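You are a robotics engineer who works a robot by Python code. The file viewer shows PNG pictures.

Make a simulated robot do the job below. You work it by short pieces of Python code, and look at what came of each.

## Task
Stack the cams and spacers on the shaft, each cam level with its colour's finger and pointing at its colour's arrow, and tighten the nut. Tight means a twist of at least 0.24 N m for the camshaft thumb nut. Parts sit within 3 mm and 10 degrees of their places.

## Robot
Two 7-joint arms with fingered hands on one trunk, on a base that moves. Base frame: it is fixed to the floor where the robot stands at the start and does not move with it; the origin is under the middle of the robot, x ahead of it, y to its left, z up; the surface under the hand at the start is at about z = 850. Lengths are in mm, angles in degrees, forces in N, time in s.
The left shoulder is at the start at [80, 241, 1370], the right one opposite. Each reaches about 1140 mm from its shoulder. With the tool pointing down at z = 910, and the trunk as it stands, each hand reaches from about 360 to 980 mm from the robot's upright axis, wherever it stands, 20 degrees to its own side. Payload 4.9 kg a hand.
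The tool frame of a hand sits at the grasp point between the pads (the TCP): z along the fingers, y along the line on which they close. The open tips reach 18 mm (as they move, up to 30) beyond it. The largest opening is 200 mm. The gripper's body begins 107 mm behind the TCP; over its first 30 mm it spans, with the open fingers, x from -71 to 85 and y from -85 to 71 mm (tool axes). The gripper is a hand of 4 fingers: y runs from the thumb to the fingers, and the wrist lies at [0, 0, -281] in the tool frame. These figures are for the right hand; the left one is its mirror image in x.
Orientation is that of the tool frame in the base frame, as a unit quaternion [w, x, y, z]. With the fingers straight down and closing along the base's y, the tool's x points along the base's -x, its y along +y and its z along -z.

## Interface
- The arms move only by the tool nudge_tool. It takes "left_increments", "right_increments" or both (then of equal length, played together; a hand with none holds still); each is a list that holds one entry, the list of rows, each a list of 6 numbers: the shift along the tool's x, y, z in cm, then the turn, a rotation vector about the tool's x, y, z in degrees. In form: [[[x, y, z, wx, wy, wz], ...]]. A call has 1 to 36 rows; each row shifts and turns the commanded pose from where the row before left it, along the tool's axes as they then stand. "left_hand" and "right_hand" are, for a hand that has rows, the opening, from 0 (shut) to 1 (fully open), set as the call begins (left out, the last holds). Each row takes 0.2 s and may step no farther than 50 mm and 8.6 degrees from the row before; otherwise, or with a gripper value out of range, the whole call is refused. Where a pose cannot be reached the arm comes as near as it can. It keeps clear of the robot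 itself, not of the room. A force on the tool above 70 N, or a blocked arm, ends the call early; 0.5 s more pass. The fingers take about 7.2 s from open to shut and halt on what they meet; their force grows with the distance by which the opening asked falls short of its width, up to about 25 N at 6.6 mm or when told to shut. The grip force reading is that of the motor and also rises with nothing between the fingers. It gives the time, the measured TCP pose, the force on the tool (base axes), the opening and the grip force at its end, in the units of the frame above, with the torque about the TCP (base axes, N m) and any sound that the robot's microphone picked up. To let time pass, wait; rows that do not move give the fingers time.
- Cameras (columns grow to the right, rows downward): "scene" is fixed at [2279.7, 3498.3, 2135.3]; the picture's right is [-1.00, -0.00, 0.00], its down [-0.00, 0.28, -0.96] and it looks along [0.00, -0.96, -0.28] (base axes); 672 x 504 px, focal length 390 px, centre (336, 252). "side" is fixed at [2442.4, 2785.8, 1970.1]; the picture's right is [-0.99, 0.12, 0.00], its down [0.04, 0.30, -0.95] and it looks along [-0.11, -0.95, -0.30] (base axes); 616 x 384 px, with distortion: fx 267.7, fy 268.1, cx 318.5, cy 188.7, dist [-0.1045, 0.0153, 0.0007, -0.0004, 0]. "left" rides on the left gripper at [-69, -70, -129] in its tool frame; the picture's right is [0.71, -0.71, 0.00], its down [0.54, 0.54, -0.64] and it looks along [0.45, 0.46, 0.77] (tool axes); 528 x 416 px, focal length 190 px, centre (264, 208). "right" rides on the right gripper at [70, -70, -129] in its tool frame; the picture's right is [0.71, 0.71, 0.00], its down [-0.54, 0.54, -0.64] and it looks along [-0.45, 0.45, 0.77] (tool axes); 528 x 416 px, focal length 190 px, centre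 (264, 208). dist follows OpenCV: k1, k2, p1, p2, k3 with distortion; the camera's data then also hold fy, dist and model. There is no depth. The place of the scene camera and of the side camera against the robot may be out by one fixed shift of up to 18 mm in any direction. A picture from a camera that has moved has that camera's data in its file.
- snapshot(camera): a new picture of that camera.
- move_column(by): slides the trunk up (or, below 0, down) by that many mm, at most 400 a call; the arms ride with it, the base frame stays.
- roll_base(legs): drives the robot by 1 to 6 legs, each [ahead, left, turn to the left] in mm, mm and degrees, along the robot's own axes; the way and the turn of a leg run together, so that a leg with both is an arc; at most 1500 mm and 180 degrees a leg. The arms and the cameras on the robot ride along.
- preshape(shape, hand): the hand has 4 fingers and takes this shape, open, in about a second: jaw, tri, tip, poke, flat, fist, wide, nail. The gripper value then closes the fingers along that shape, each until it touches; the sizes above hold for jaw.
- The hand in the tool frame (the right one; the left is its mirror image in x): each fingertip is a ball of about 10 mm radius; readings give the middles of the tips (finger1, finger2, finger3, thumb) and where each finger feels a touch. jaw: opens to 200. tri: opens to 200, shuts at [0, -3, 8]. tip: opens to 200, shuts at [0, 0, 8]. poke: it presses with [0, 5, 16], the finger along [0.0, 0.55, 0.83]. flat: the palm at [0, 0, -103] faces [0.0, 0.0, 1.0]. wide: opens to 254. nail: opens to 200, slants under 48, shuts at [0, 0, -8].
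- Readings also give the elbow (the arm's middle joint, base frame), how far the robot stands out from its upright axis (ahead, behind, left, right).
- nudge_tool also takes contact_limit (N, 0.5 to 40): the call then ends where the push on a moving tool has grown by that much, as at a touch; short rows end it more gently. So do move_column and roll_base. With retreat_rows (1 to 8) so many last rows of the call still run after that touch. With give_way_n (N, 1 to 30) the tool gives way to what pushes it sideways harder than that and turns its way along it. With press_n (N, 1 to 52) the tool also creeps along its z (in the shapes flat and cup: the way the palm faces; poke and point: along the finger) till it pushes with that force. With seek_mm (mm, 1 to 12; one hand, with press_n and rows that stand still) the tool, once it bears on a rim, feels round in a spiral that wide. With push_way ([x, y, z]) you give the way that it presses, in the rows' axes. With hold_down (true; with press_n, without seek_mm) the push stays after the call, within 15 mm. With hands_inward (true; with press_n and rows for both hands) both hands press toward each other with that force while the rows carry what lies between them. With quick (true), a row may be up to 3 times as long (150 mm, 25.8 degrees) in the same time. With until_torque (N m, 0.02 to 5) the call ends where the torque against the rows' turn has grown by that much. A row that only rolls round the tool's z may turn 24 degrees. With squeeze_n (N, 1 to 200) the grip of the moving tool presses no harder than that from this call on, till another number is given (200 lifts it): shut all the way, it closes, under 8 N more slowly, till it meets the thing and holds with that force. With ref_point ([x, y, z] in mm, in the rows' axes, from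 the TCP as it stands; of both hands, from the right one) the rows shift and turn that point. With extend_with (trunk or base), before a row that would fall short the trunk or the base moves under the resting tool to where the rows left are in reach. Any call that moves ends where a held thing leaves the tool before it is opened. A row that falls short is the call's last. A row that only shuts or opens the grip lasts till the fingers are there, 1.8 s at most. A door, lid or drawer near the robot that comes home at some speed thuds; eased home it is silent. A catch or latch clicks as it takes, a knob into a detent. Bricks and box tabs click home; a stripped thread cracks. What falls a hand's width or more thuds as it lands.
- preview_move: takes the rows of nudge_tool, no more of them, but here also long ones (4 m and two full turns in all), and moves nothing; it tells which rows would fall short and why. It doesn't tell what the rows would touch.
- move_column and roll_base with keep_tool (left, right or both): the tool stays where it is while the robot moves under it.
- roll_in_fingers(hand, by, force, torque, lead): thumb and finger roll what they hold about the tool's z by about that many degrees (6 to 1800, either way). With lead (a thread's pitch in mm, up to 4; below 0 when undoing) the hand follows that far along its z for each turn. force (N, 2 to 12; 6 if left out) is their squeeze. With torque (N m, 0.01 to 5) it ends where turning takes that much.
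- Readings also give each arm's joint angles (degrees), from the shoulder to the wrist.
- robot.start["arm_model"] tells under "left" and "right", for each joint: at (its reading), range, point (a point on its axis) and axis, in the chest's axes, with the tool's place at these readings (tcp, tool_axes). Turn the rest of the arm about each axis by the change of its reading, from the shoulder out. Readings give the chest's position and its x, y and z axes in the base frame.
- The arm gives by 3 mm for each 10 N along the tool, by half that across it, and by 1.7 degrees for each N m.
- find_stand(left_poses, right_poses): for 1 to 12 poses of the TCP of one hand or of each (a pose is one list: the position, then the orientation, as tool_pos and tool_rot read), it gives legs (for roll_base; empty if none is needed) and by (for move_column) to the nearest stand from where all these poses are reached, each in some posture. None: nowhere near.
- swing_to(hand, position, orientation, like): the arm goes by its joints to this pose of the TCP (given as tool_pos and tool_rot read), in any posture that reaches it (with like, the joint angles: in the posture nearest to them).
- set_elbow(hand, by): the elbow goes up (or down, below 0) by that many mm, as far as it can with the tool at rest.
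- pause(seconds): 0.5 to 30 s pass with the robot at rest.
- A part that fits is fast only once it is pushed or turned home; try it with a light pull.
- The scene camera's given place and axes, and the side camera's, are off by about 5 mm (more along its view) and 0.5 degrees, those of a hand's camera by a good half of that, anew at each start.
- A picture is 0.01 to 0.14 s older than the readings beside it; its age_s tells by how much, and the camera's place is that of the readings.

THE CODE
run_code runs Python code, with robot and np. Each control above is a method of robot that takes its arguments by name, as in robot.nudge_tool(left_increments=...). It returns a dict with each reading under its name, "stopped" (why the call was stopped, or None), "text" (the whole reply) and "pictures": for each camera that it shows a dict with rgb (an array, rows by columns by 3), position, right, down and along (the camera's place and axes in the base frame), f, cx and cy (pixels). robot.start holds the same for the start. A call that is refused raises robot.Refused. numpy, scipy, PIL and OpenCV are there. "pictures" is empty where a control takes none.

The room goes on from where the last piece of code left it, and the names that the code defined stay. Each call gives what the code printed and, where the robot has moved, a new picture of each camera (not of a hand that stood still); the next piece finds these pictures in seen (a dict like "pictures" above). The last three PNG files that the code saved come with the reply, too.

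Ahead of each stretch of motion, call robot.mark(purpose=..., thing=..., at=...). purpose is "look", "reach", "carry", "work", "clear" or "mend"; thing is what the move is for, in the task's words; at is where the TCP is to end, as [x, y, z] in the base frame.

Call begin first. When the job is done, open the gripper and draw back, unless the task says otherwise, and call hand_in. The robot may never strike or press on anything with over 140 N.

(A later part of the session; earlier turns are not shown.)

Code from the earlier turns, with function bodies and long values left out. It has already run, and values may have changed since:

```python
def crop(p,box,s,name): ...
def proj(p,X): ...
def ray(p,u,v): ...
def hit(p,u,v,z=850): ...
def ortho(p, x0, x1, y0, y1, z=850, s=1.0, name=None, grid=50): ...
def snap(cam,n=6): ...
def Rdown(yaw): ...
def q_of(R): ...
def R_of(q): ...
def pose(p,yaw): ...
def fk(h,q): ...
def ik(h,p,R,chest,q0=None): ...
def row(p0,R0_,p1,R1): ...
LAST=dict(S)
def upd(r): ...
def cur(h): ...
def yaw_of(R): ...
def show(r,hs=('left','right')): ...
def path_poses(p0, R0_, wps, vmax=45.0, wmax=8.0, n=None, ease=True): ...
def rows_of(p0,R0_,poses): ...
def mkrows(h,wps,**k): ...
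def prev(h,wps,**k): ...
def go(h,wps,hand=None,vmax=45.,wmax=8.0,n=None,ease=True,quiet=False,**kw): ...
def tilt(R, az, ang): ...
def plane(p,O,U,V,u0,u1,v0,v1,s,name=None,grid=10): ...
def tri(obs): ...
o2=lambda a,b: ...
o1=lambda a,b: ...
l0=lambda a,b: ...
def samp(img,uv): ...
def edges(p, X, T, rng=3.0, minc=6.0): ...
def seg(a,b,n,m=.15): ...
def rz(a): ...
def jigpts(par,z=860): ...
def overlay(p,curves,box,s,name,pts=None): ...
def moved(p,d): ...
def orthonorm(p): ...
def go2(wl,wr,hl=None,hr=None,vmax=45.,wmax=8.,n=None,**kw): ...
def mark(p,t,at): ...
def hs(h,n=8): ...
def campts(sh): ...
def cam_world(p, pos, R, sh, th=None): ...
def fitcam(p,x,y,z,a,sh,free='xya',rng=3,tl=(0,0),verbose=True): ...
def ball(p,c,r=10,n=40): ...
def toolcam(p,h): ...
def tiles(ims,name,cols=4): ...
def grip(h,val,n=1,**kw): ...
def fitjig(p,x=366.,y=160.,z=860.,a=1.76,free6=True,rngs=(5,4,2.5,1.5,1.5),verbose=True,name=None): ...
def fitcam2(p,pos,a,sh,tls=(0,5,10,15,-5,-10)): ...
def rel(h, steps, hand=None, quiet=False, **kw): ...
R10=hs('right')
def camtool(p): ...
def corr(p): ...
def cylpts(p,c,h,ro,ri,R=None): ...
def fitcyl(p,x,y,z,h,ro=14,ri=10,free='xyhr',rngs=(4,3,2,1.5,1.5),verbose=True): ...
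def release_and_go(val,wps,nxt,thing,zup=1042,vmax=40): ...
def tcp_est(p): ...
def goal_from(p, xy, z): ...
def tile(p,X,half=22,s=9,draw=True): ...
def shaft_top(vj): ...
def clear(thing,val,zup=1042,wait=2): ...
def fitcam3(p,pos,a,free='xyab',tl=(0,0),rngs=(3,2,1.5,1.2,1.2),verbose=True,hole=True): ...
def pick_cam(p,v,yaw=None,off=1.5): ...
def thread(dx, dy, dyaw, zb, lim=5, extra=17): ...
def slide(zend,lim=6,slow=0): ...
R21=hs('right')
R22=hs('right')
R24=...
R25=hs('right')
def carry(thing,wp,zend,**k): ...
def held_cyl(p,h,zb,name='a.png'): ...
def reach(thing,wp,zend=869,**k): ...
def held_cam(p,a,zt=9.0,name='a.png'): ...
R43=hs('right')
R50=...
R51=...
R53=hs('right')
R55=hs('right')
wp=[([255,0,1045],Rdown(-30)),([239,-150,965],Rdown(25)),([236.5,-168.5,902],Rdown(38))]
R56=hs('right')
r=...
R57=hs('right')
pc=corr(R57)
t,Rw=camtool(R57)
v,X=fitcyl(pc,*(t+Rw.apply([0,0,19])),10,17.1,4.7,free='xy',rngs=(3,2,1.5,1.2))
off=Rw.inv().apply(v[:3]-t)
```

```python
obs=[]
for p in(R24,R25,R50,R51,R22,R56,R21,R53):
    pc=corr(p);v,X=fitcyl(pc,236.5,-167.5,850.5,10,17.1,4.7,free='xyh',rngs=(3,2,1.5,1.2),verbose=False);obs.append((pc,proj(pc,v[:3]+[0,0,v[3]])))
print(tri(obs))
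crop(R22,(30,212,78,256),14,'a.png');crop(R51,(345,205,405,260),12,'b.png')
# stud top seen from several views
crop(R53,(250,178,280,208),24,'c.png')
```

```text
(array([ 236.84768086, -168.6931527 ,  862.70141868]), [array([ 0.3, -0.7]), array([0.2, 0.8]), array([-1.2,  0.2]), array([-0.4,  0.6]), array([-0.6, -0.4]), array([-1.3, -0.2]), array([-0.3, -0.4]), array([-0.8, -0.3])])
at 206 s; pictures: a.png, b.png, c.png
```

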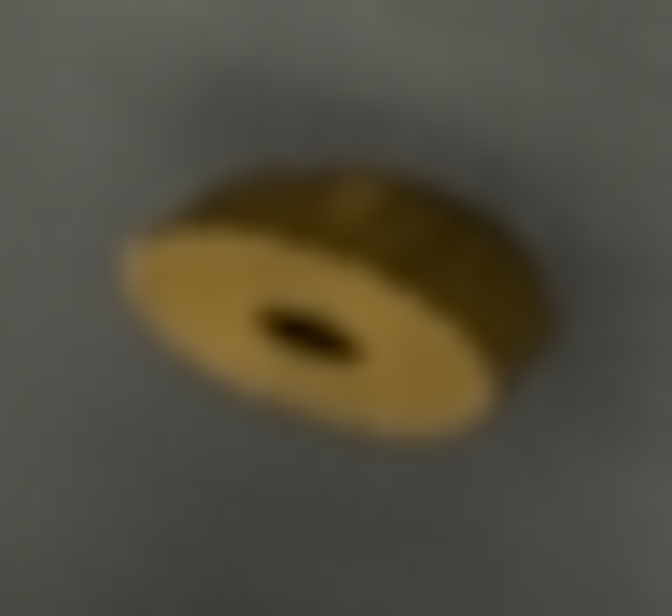

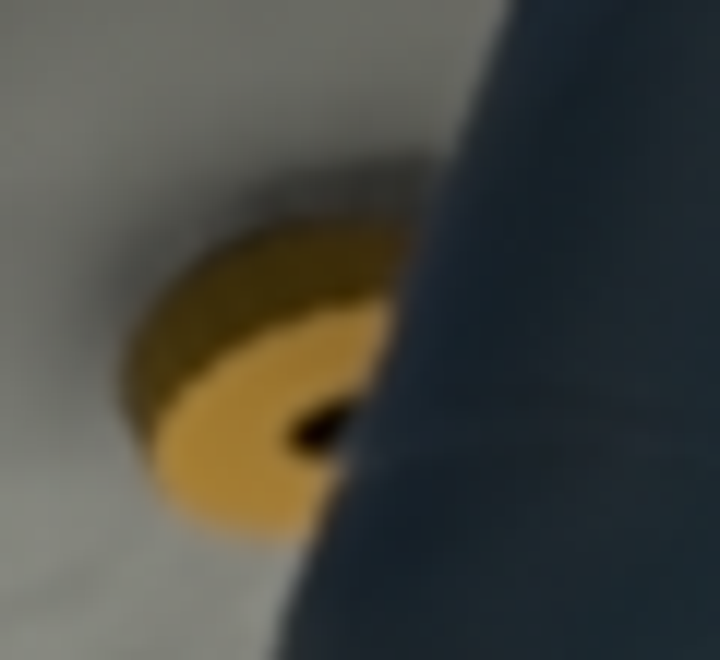

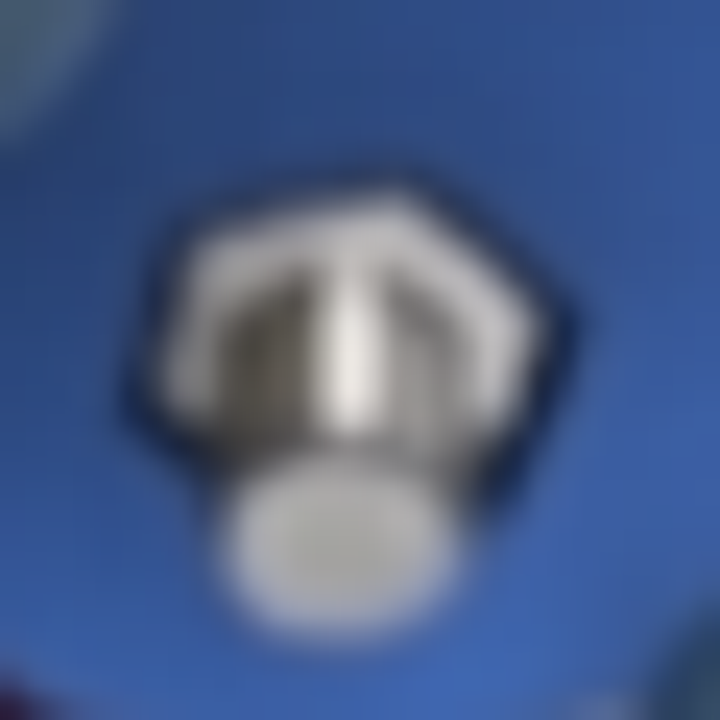

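```python
Rn=Rdown(150);g=np.array([371,163.2,1048])-Rn.apply([.8,1.3,0])
r=carry('camshaft thumb nut',[([255,-135,980],Rdown(60)),([305,0,1054],Rdown(105)),(g,Rn)],1030)
if r:
    R58=hs('right');pc=corr(R58);t,Rw=camtool(R58)
    vj,Xj=fitjig(pc,370.5,163.5,861.5)
    v,X=fitcyl(pc,*(t+Rw.apply([.8,1.3,16])),11,16.7,4.6,free='xy',rngs=(3,2,1.5,1.2));print(Rw.inv().apply(v[:3]-t),t)
    fitcyl(pc,*v[:6],free='xyt',rngs=(2,1.5,1.2))
    st=shaft_top(vj);print(st,st-1.5*Rw.apply([-.707,.707,0])-v[:3])
    tile(pc,X,50,9).save('a.png')
    L8=hs('left');crop(L8,(260,205,335,300),10,'b.png')
```

```text
18 ok
t 210.2 stopped None
right [367.2, 164.2, 1045.1] yaw 150.3 z [-0.002 -0.006 -1.   ] F [0.2, -0.1, -1.2] T [0.0, 0.01, -0.02] open 28.5 grip 10.0 
  tips [[116.2, -0.9, 5.1], [0.4, 24.8, 8.1], [-114.6, 0.0, 6.5], [0.4, -22.9, 8.2]] q [23.6, 93.8, -97.6, 112.0, 90.5, -81.8, -151.8]
   right_touch [None, [2.0, 18.1, 7.6], None, [0.6, -16.1, 8.4]]
   right joints allow a turn about the tool's z of [320.0, -20.0]
jig [369.59 162.29 861.22   2.19  -0.12   0.08] res 0.11 118
cyl [ 366.69  162.93 1028.82   11.     16.7     4.6     0.      0.  ] res 0.25 66
[ 0.82978964  1.68588998 16.00316797] [ 366.86499206  164.92574314 1044.80810717]
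cyl [ 367.16  163.12 1028.82   11.     16.7     4.6     0.78   -1.39] res 0.32 68
[ 369.7942622   162.60032855 1006.21697953] [  4.54907499   0.06155276 -22.61064299]
at 210 s; pictures: scene, right, side, a.png, b.png
```

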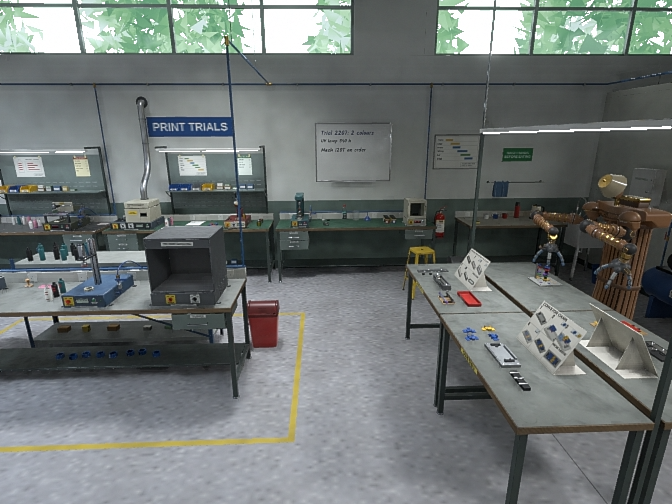

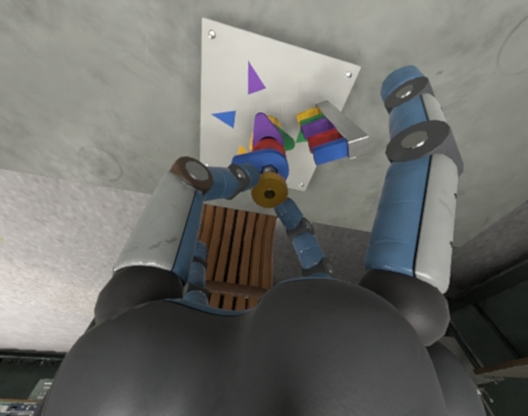

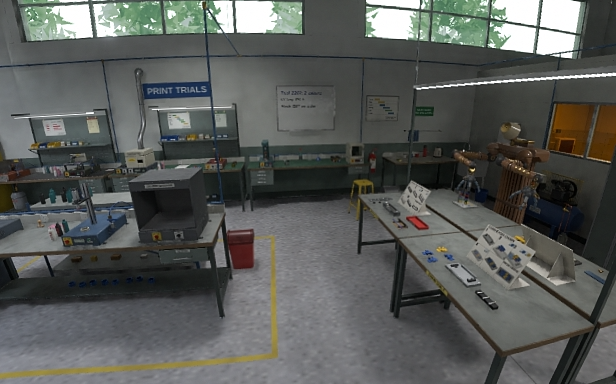

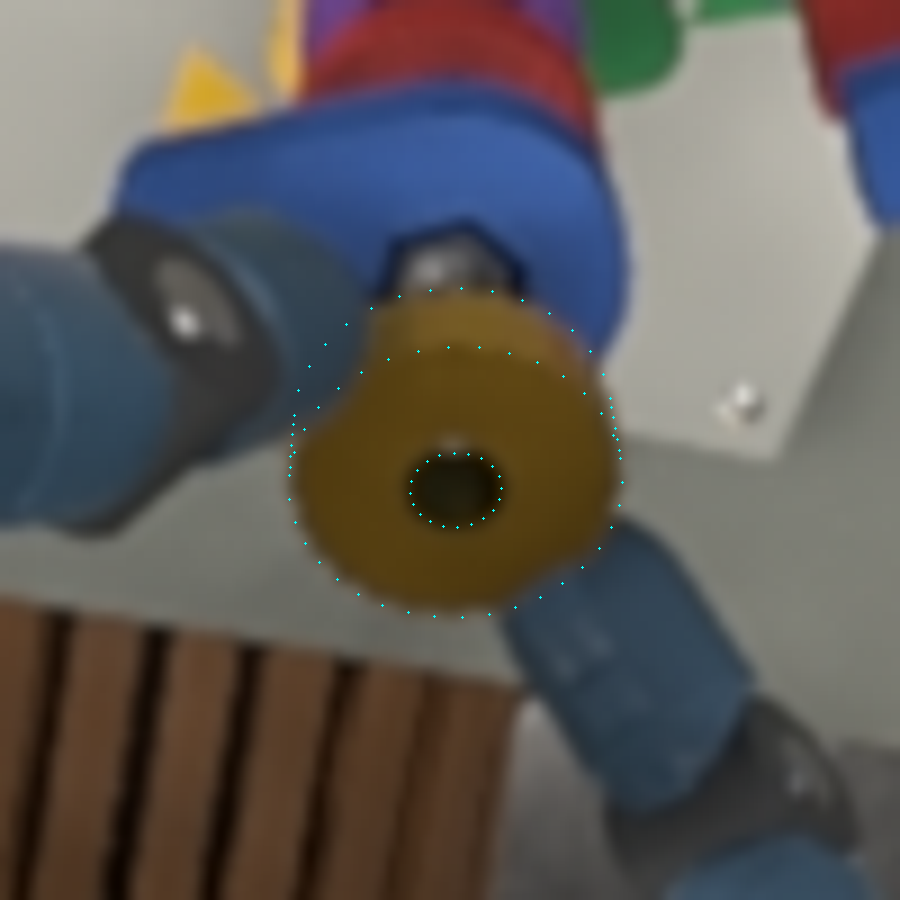

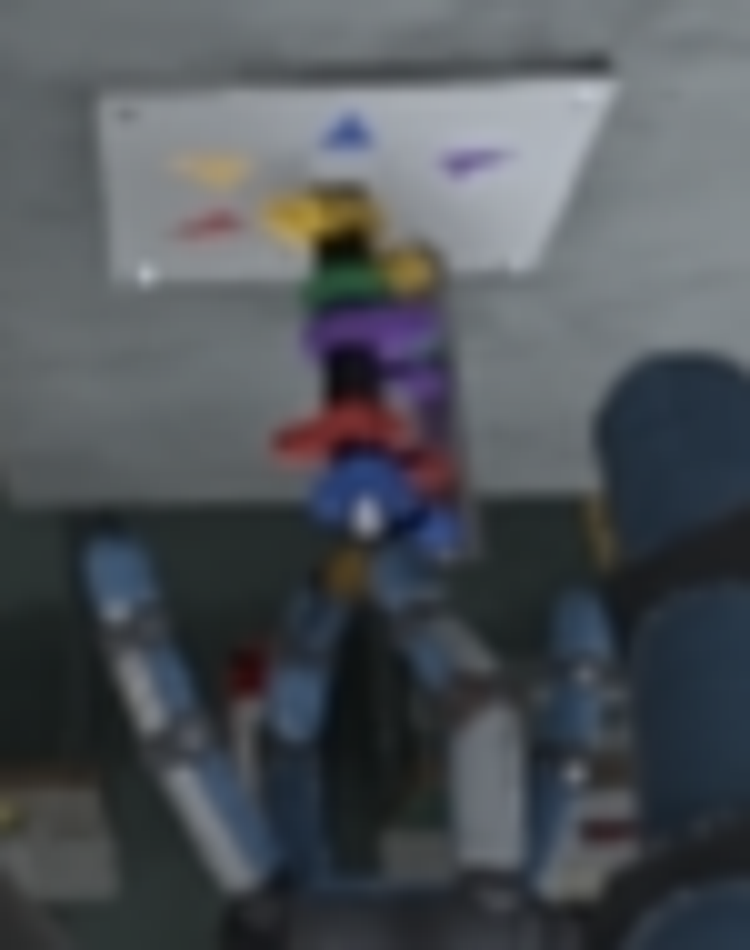

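```python
vb,X=fitcam3(pc,[370,163,1005.3],92.2);tile(pc,X,50,9).save('a.png')
print(vb[:3]-v[:3])
# same check for the yellow cam's run at this yaw: plate-based axis against the held cam once it was on the hex
for p in(R10,R21,R43,R53):
    q=corr(p);t_,Rw_=camtool(p);vj_,_=fitjig(q,370.5,163.5,861.5,verbose=False);a=dict(zip([id(R10),id(R21),id(R43),id(R53)],[(152,1,0),(-88,1,0),(212,0,0),(92,-3.5,0)]))[id(p)]
    vc,_=fitcam3(q,t_+Rw_.apply([a[1],a[2],9.2]),a[0],hole=False,verbose=False)
    print(Rw_.inv().apply(np.r_[(shaft_top(vj_)-vc[:3])[:2],0]).round(2),Rw_.inv().apply(vc[:3]-t_).round(2))
```

```text
cam [ 370.03  163.69 1005.3    94.72    0.      0.     -0.25    0.19] res 0.1 89 tool [ 3.32 -0.83 39.51]
[  3.33711495   0.76261919 -23.51994648]
[-0.07  1.06  0.  ] [ 0.4  -0.29  9.2 ]
[-0.39  0.93 -0.01] [ 0.33 -0.21  9.2 ]
[-0.54  1.78  0.  ] [-0.   -0.63  9.2 ]
[-0.15  0.79 -0.  ] [-3.64 -0.44  9.2 ]
at 210 s; pictures: a.png
```

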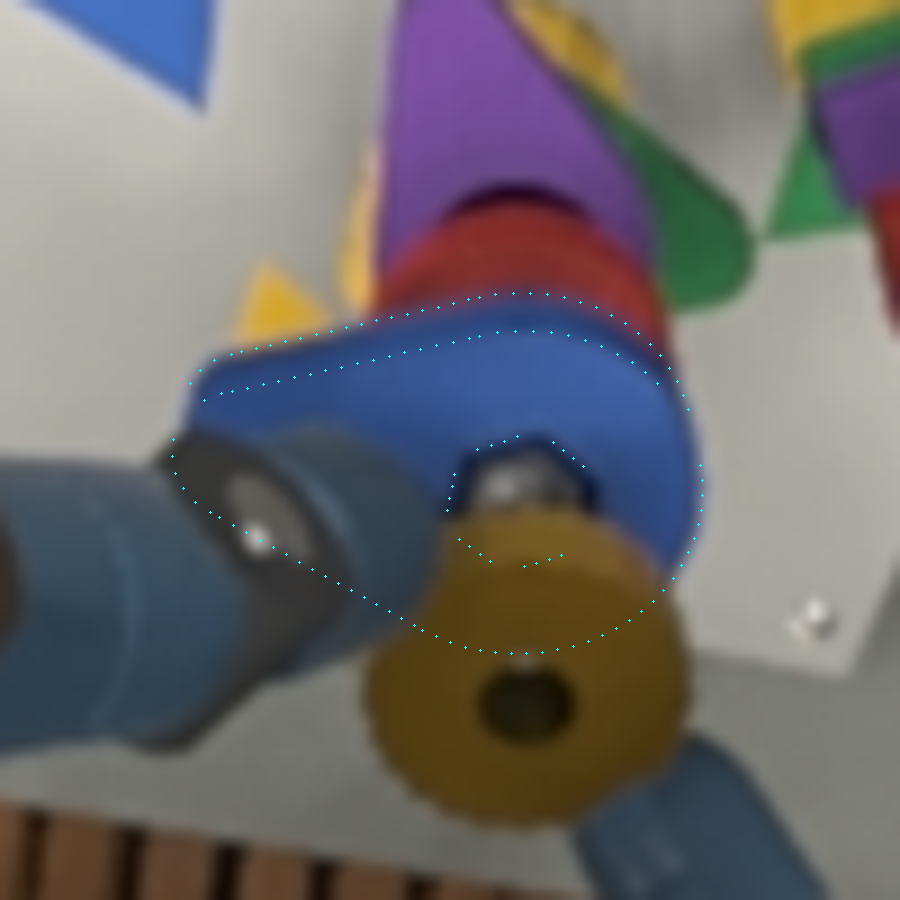

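```python
r=rel('right',[(1.4,.2,-2)]*2+[(0,0,-2)]*2+[(0,0,-1.2)]*10,contact_limit=4)
print(r['text'][-300:])
R59=hs('right');pc=corr(R59);t,Rw=camtool(R59)
vj,Xj=fitjig(pc,370.5,163.5,861.5)
v,X=fitcyl(pc,*(t+Rw.apply([1.4,1.0,15])),11.5,16.5,4.6,free='xy',rngs=(3,2,1.5,1.2));print(Rw.inv().apply(v[:3]-t),t)
print(shaft_top(vj)-Rw.apply([-.3,1.1,0])-v[:3])
tile(pc,X,45,10,False).save('a.png')
```

```text
t 213.2 stopped stopped in row 13 (right hand): the force on the tool changed by as much as was asked; the commanded pose now lies on the row's line, as far along as the tool got
right [371.2, 165.8, 1030.7] yaw 150.3 z [-0.003 -0.005 -1.   ] F [-2.9, -2.7, -1.6] T [-0.05, 0.02, -0.04] open 28.6 grip 10.0 
  tips [[115.3, 0.6, 6.1], [-0.6, 24.8, 7.4], [-114.6, 0.0, 6.5], [0.0, -21.6, 8.5]] q [23.1, 92.3, -99.2, 111.0, 88.9, -80.9, -152.2]
   right_touch [None, [1.9, 19.2, 7.5], None, [1.2, -14.9, 7.5]]
   right joints allow a turn about the tool's z of [320.0, -20.0]
   stopped in row 13 (right hand) the force on the tool changed by as much as was asked; the commanded pose now lies on the row's line, as far along as the tool got
51.0, 448.0]
chest position: [-191.8, 139.3, 1371.3]
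chest axes: [[1.0, 0.0036, -0.0047], [-0.0036, 1.0, -0.0015], [0.0047, 0.0015, 1.0]]
stopped in row 13 (right hand): the force on the tool changed by as much as was asked; the commanded pose now lies on the row's line, as far along as the tool got
jig [368.81 162.78 861.22   2.24  -0.01   0.06] res 0.11 109
cyl [ 368.99  163.69 1014.93   11.5    16.5     4.6     0.      0.  ] res 0.33 64
[ 0.91411731  1.88540811 15.00867246] [ 369.21898839  165.89301202 1029.91852502]
[ 0.76312044 -0.07268384 -8.71558802]
at 213 s; pictures: scene, right, side, a.png
```

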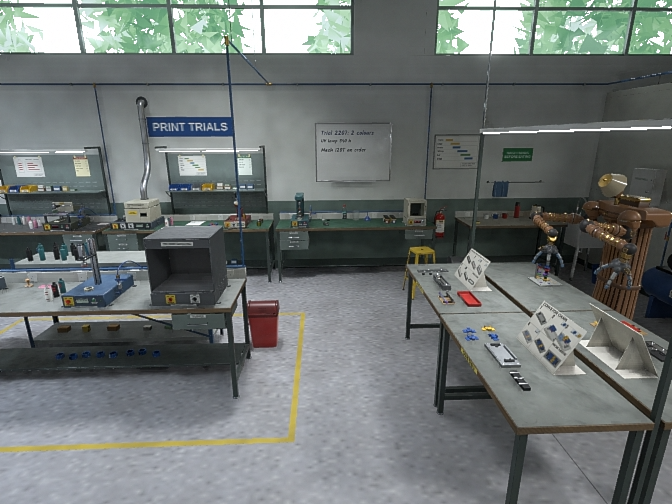

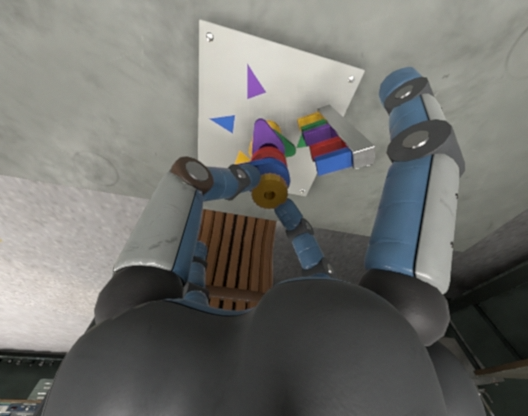

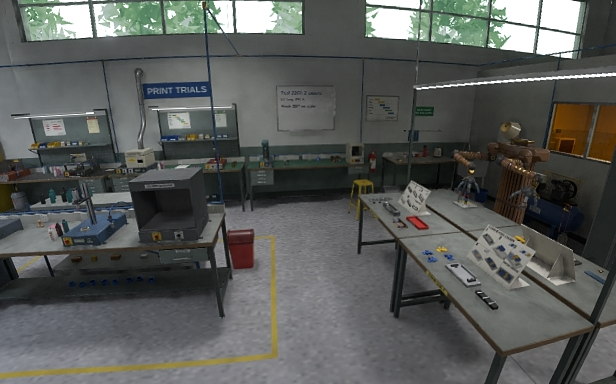

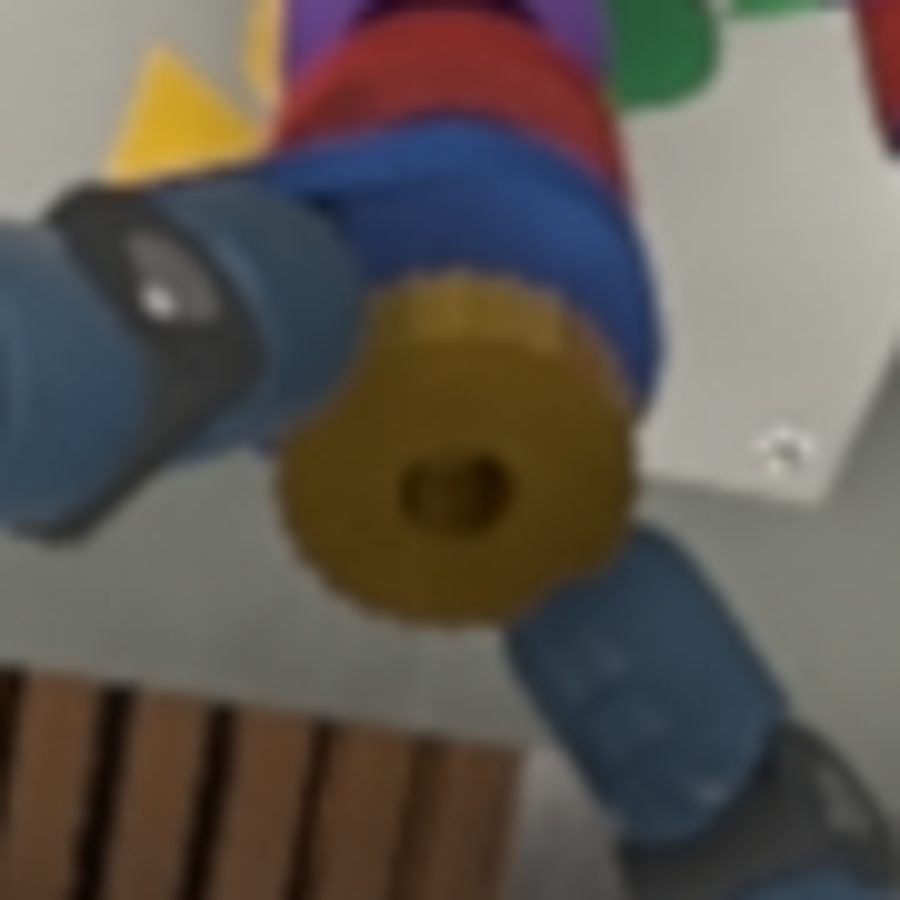

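```python
mark('work','camshaft thumb nut',[370.5,164,1025])
Rc=cur('right')[1];d=Rc.inv().apply([-.7,-.7,0])/10
rows=[[float(d[0]),float(d[1]),0,0,0,0],[0,0,0,0,0,4]]+[[0,0,0,0,0,8]]*10+[[0,0,0,0,0,0]]*2
r=upd(robot.nudge_tool(right_increments=[rows],press_n=3,ref_point=[1.0,1.4,0],until_torque=0.15));show(r,['right'])
R60=hs('right');pc=corr(R60);t,Rw=camtool(R60)
vj,Xj=fitjig(pc,370.5,163.5,861.5)
v,X=fitcyl(pc,*(t+Rw.apply([1.0,1.4,15])),11.5,16.5,4.6,free='xy',rngs=(3,2,1.5,1.2));print(Rw.inv().apply(v[:3]-t),t,t[2]-vj[2])
tile(pc,X,45,10,False).save('a.png')
```

```text
t 216.2 stopped None
right [373.0, 165.9, 1029.5] yaw 66.6 z [ 0.  0. -1.] F [-0.4, 1.4, 3.2] T [0.01, 0.05, 0.05] open 28.9 grip 10.0 
  tips [[115.3, 0.6, 6.1], [0.7, 25.1, 7.5], [-114.6, 0.0, 6.5], [0.5, -23.7, 8.0]] q [24.1, 88.1, -96.1, 111.1, 85.8, -84.9, -69.0]
   left_mean force [0.35, 0.1, -0.23]
   right_mean force [-0.32, 2.71, 1.65]
   right_touch [None, [2.1, 17.4, 7.9], None, [1.9, -15.0, 7.9]]
   right joints allow a turn about the tool's z of [250.0, -100.0]
jig [370.47 163.9  861.12   2.25  -0.25  -0.04] res 0.1 126
cyl [ 371.45  163.85 1014.08   11.5    16.5     4.6     0.      0.  ] res 0.2 72
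[ 1.30351935  1.61397184 14.99958867] [ 373.430856    164.39820723 1029.08332494] 167.9635236787136
at 216 s; pictures: scene, right, side, a.png
```

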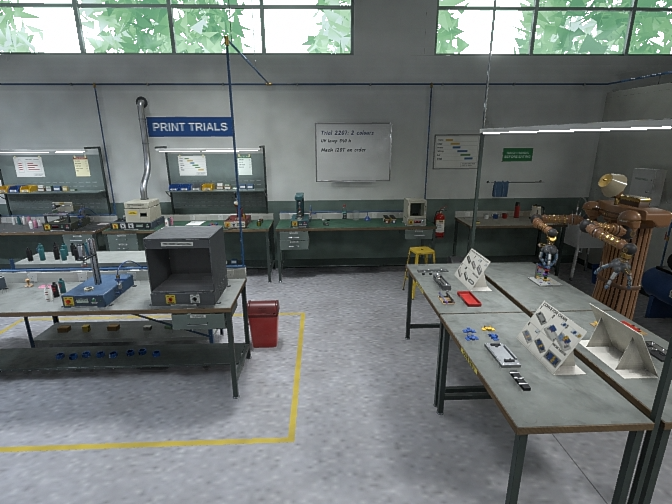

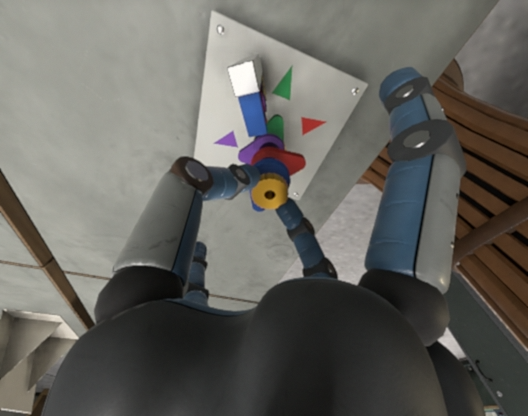

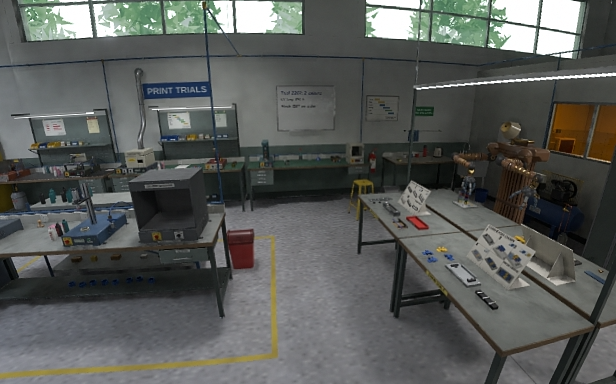

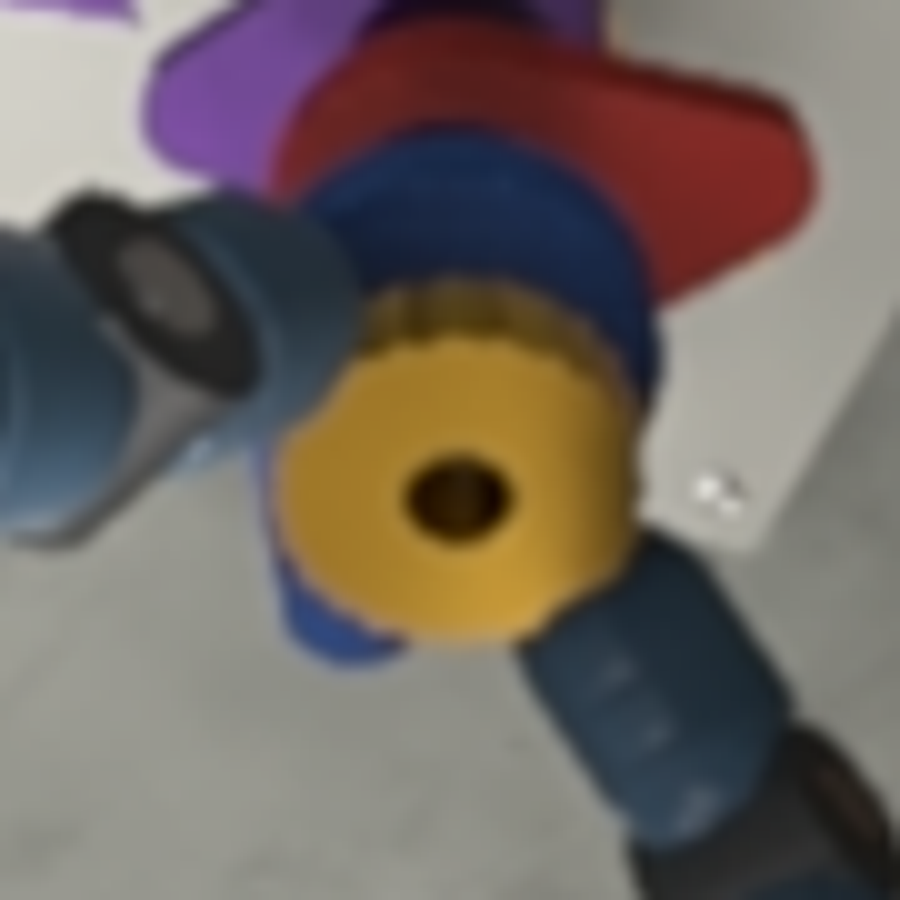

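```python
def nutstate(name='a.png'):
    p=hs('right');pc=corr(p);t,Rw=camtool(p)
    vj,Xj=fitjig(pc,370.5,163.5,861.5,verbose=False)
    v,X=fitcyl(pc,*(t+Rw.apply([1.0,1.2,15])),11.5,16.5,4.6,free='xy',rngs=(4,3,2,1.5,1.2),verbose=False)
    top=v[:3]+[0,0,11.5];ax=shaft_top(vj)-Rw.apply([-.3,1.1,0]);c=pc['position'];d=top-c
    s=((ax-c)[:2]@d[:2])/(d[:2]@d[:2]);P_=c+s*d
    print('nut top over plate %.2f'%(P_[2]-vj[2]),'in tool',Rw.inv().apply(P_-t).round(2),'tcp over plate %.2f'%(t[2]-vj[2]),'px',proj(pc,top).round(2))
    tile(pc,X,45,10,False).save(name);return p
nutstate()
r=upd(robot.roll_in_fingers(hand='right',by=360,force=6,torque=0.12,lead=1.5));show(r,['right'])
R61=nutstate()
```

```text
nut top over plate 164.14 in tool [1.16 1.74 3.79] tcp over plate 167.94 px [269.92 195.09]
t 232.4 stopped None
right [370.4, 162.2, 1028.3] yaw -113.7 z [-0.003 -0.009 -1.   ] F [0.3, 0.0, -0.3] T [0.0, -0.03, -0.03] open 40.6 grip 0.1 
  tips [[142.8, 0.3, -10.2], [0.3, 29.7, 8.0], [-143.5, -0.4, -10.7], [-0.2, -29.8, 7.6]] q [21.2, 58.9, -72.6, 111.3, 64.5, -115.5, 103.4]
   left_mean force [0.06, 0.25, 0.13]
   right_mean force [-0.04, -0.39, -0.29]
   fingers rolled 360.0
   strokes 3
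nut top over plate 163.21 in tool [0.17 0.17 2.83] tcp over plate 166.04 px [267.91 195.35]
at 232 s; pictures: scene, right, side, a.png
```

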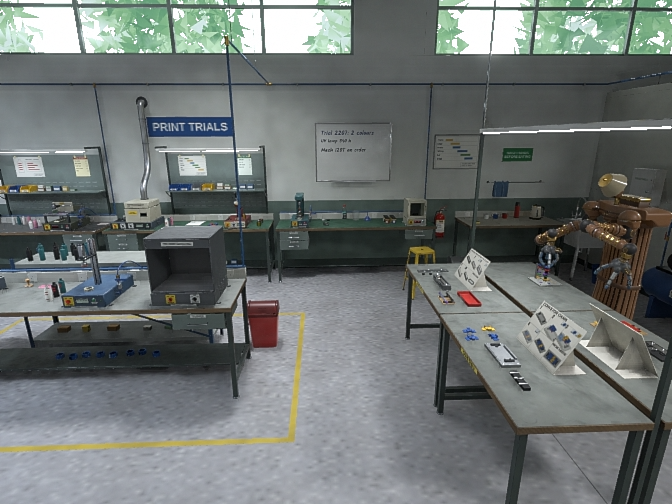

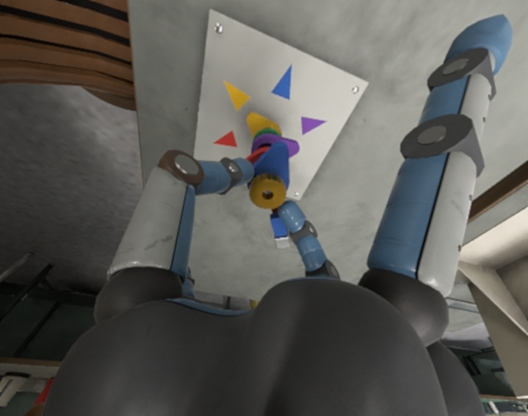

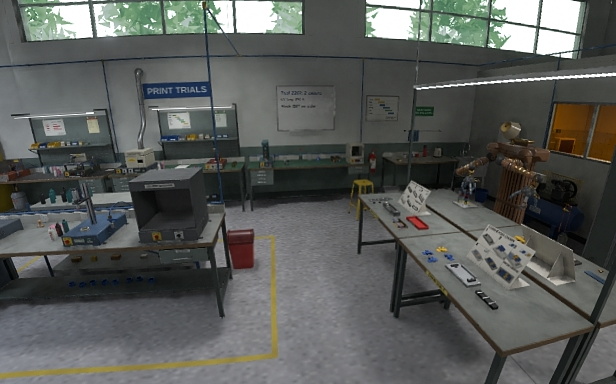

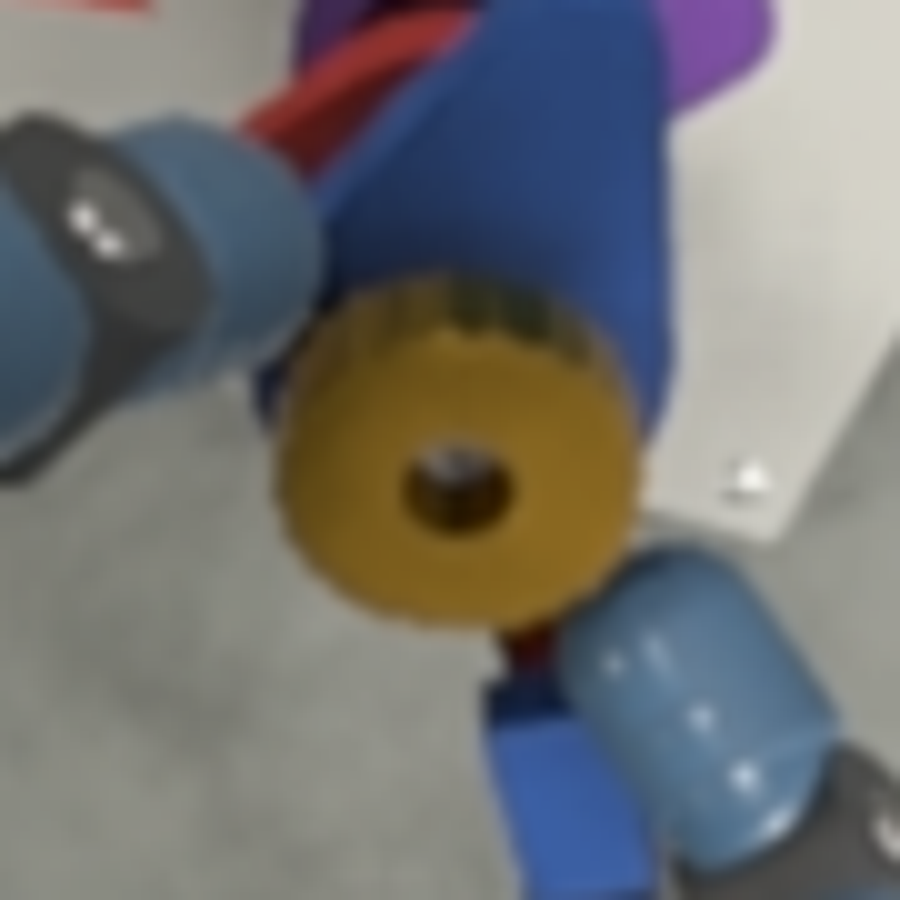

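```python
print(LAST['right_elbow'])
r=upd(robot.roll_in_fingers(hand='right',by=1260,force=6,torque=0.10,lead=0.7));show(r,['right']);print(r['text'][-400:])
R62=nutstate()
```

```text
[259.5, -206.8, 1153.9]
t 297.8 stopped the grip shut on nothing
right [371.6, 164.2, 1024.2] yaw -21.9 z [ 0.018 -0.01  -1.   ] F [1.0, -1.1, 0.4] T [0.03, -0.03, -0.07] open 37.1 grip 6.1 
  tips [[115.0, 0.5, 5.3], [-2.0, 29.9, 8.1], [-116.7, 0.7, 6.1], [0.0, -25.2, 7.4]] q [23.8, 70.5, -83.4, 111.8, 72.5, -103.5, 17.0]
   left_mean force [-0.15, -0.05, 0.3]
   right_mean force [0.32, -0.71, -0.62]
   right_touch [None, [3.1, 27.7, 18.8], None, [0.6, -17.7, 8.2]]
   fingers rolled 925.0
   strokes 6
8, 70.5, -83.4, 111.8, 72.5, -103.5, 17.0]
right_elbow: [284.6, -235.1, 1228.5]
trunk travel left (down, up): [-389.0, 451.0]
robot x, y, heading: [-200.2, 139.7, 0.1]
stands out: [692.0, 300.0, 850.0, 446.0]
chest position: [-191.0, 139.2, 1371.6]
chest axes: [[1.0, 0.0036, -0.0049], [-0.0036, 1.0, -0.0016], [0.0049, 0.0016, 1.0]]
fingers rolled: 925.0
strokes: 6
stopped: the grip shut on nothing
nut top over plate 159.67 in tool [-0.51  0.05  3.08] tcp over plate 162.74 px [267.27 195.55]
at 299 s; pictures: scene, right, side, a.png
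```

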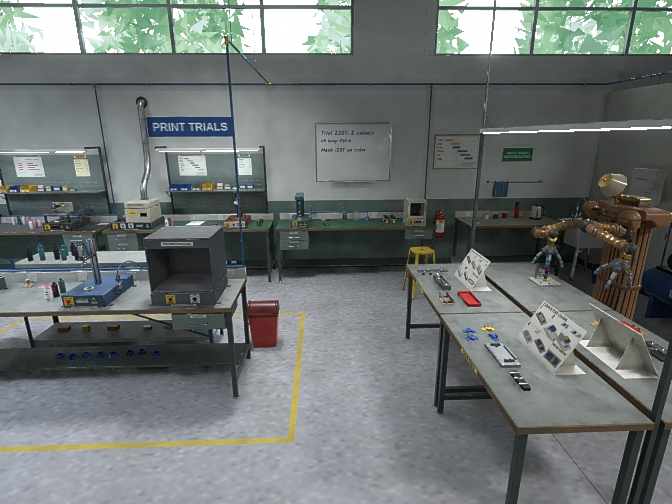

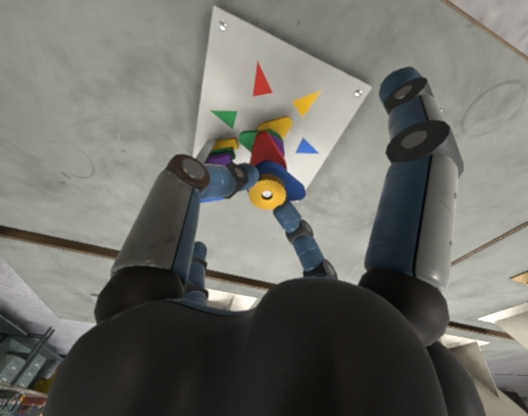

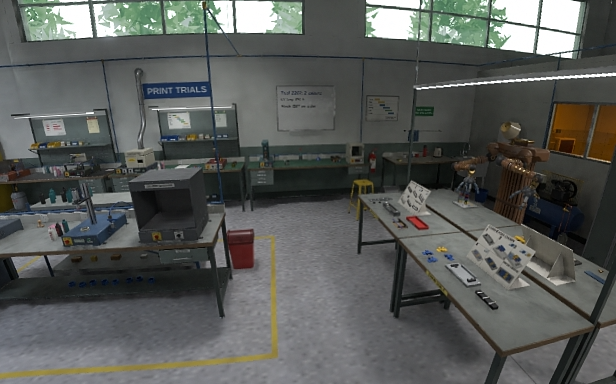

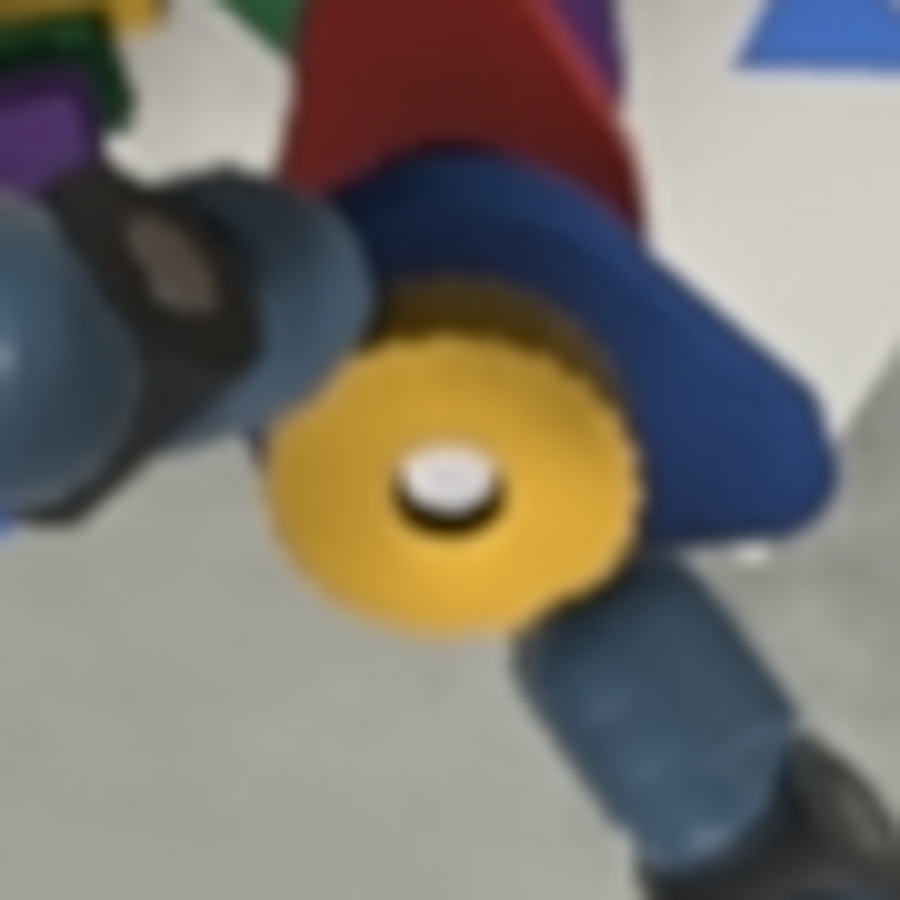

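```python
p0,Rc=cur('right');g=p0+Rc.apply([-.5,0,0])+[0,0,2.8]
mark('work','camshaft thumb nut',g)
rows=[[0.]*6]+rows_of(p0,Rc,[(g,Rdown(-21))])+[[0,0,0,0,0,-a] for a in (8,16,22,22,22,20,11)]
r=upd(robot.nudge_tool(right_increments=[rows],right_hand=0.22));show(r,['right'])
R63=nutstate()
```

```text
t 301.4 stopped None
right [372.1, 164.0, 1028.1] yaw 100.4 z [-0.002  0.001 -1.   ] F [-0.2, -0.2, 0.6] T [-0.01, -0.02, -0.01] open 44.2 grip 0.0 
  tips [[146.5, 0.4, -13.2], [-0.7, 30.6, 8.6], [-145.4, -0.1, -11.5], [-1.1, -30.9, 7.7]] q [24.6, 80.8, -91.0, 111.1, 80.9, -92.3, -103.6]
   right joints allow a turn about the tool's z of [280.0, -70.0]
nut top over plate 159.15 in tool [-0.82  1.62  6.18] tcp over plate 165.33 px [268.19 194.7 ]
at 301 s; pictures: scene, right, side, a.png
```

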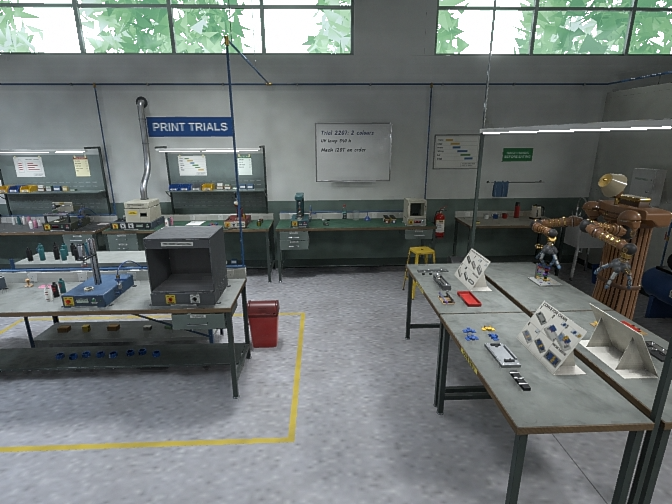

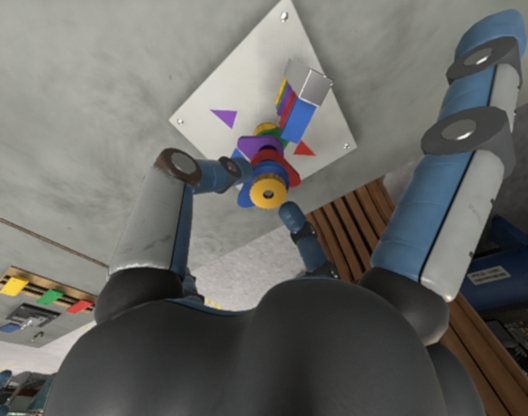

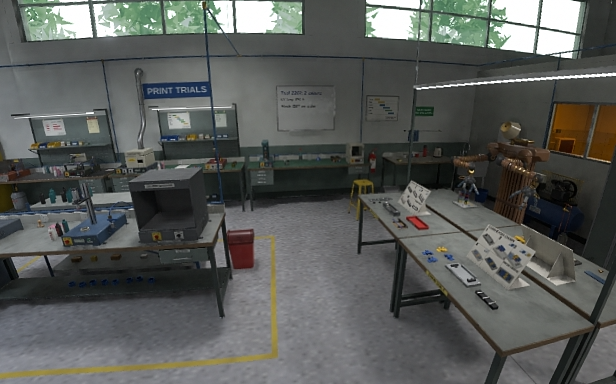

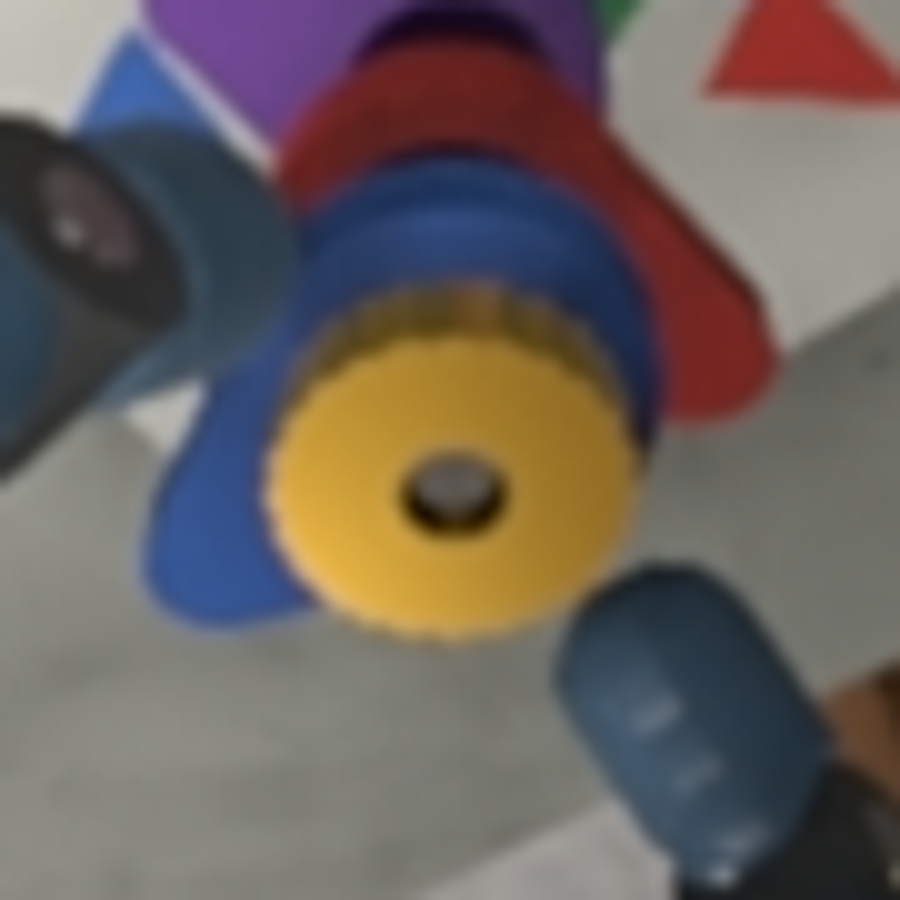

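```python
r=upd(robot.nudge_tool(right_increments=[[[-.06,.13,.05,0,0,0],[0]*6]],right_hand=0,squeeze_n=18));show(r,['right'])
tc=r.get('right_touch')
if tc and tc[1] and tc[3] and tc[1][2]<14 and tc[3][2]<14 and not tc[0] and not tc[2]:
    r=upd(robot.nudge_tool(right_increments=[[[0,0,.002,0,0,6]]*22],until_torque=0.14));show(r,['right'])
R64=nutstate()
```

```text
t 302.3 stopped None
right [370.1, 164.1, 1027.7] yaw 100.0 z [-0.001 -0.002 -1.   ] F [0.6, 0.5, 0.4] T [0.02, -0.03, -0.02] open 27.7 grip 12.8 
  tips [[146.5, 0.4, -13.2], [0.2, 25.1, 8.7], [-145.4, -0.1, -11.5], [-0.6, -24.3, 9.6]] q [24.6, 80.7, -91.0, 111.4, 80.8, -92.3, -103.1]
   right_touch [None, [0.9, 16.8, 8.7], None, [1.1, -16.8, 9.6]]
   right joints allow a turn about the tool's z of [280.0, -70.0]
t 307.2 stopped None
right [370.8, 163.6, 1026.1] yaw -32.2 z [ 0.004  0.001 -1.   ] F [2.5, -0.8, 0.9] T [0.02, -0.01, 0.11] open 30.2 grip 18.0 
  tips [[114.1, -0.4, 6.9], [0.8, 23.4, 8.1], [-129.1, -0.4, 1.3], [-0.8, -24.4, 6.9]] q [24.6, 76.0, -87.4, 111.6, 77.4, -97.4, 28.2]
   right_touch [None, [1.2, 16.4, 8.0], None, [0.2, -17.7, 6.4]]
   right joints allow a turn about the tool's z of [150.0, -200.0]
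nut top over plate 159.39 in tool [-0.74 -0.32  4.79] tcp over plate 164.18 px [266.78 194.32]
at 307 s; pictures: scene, right, side, a.png
```

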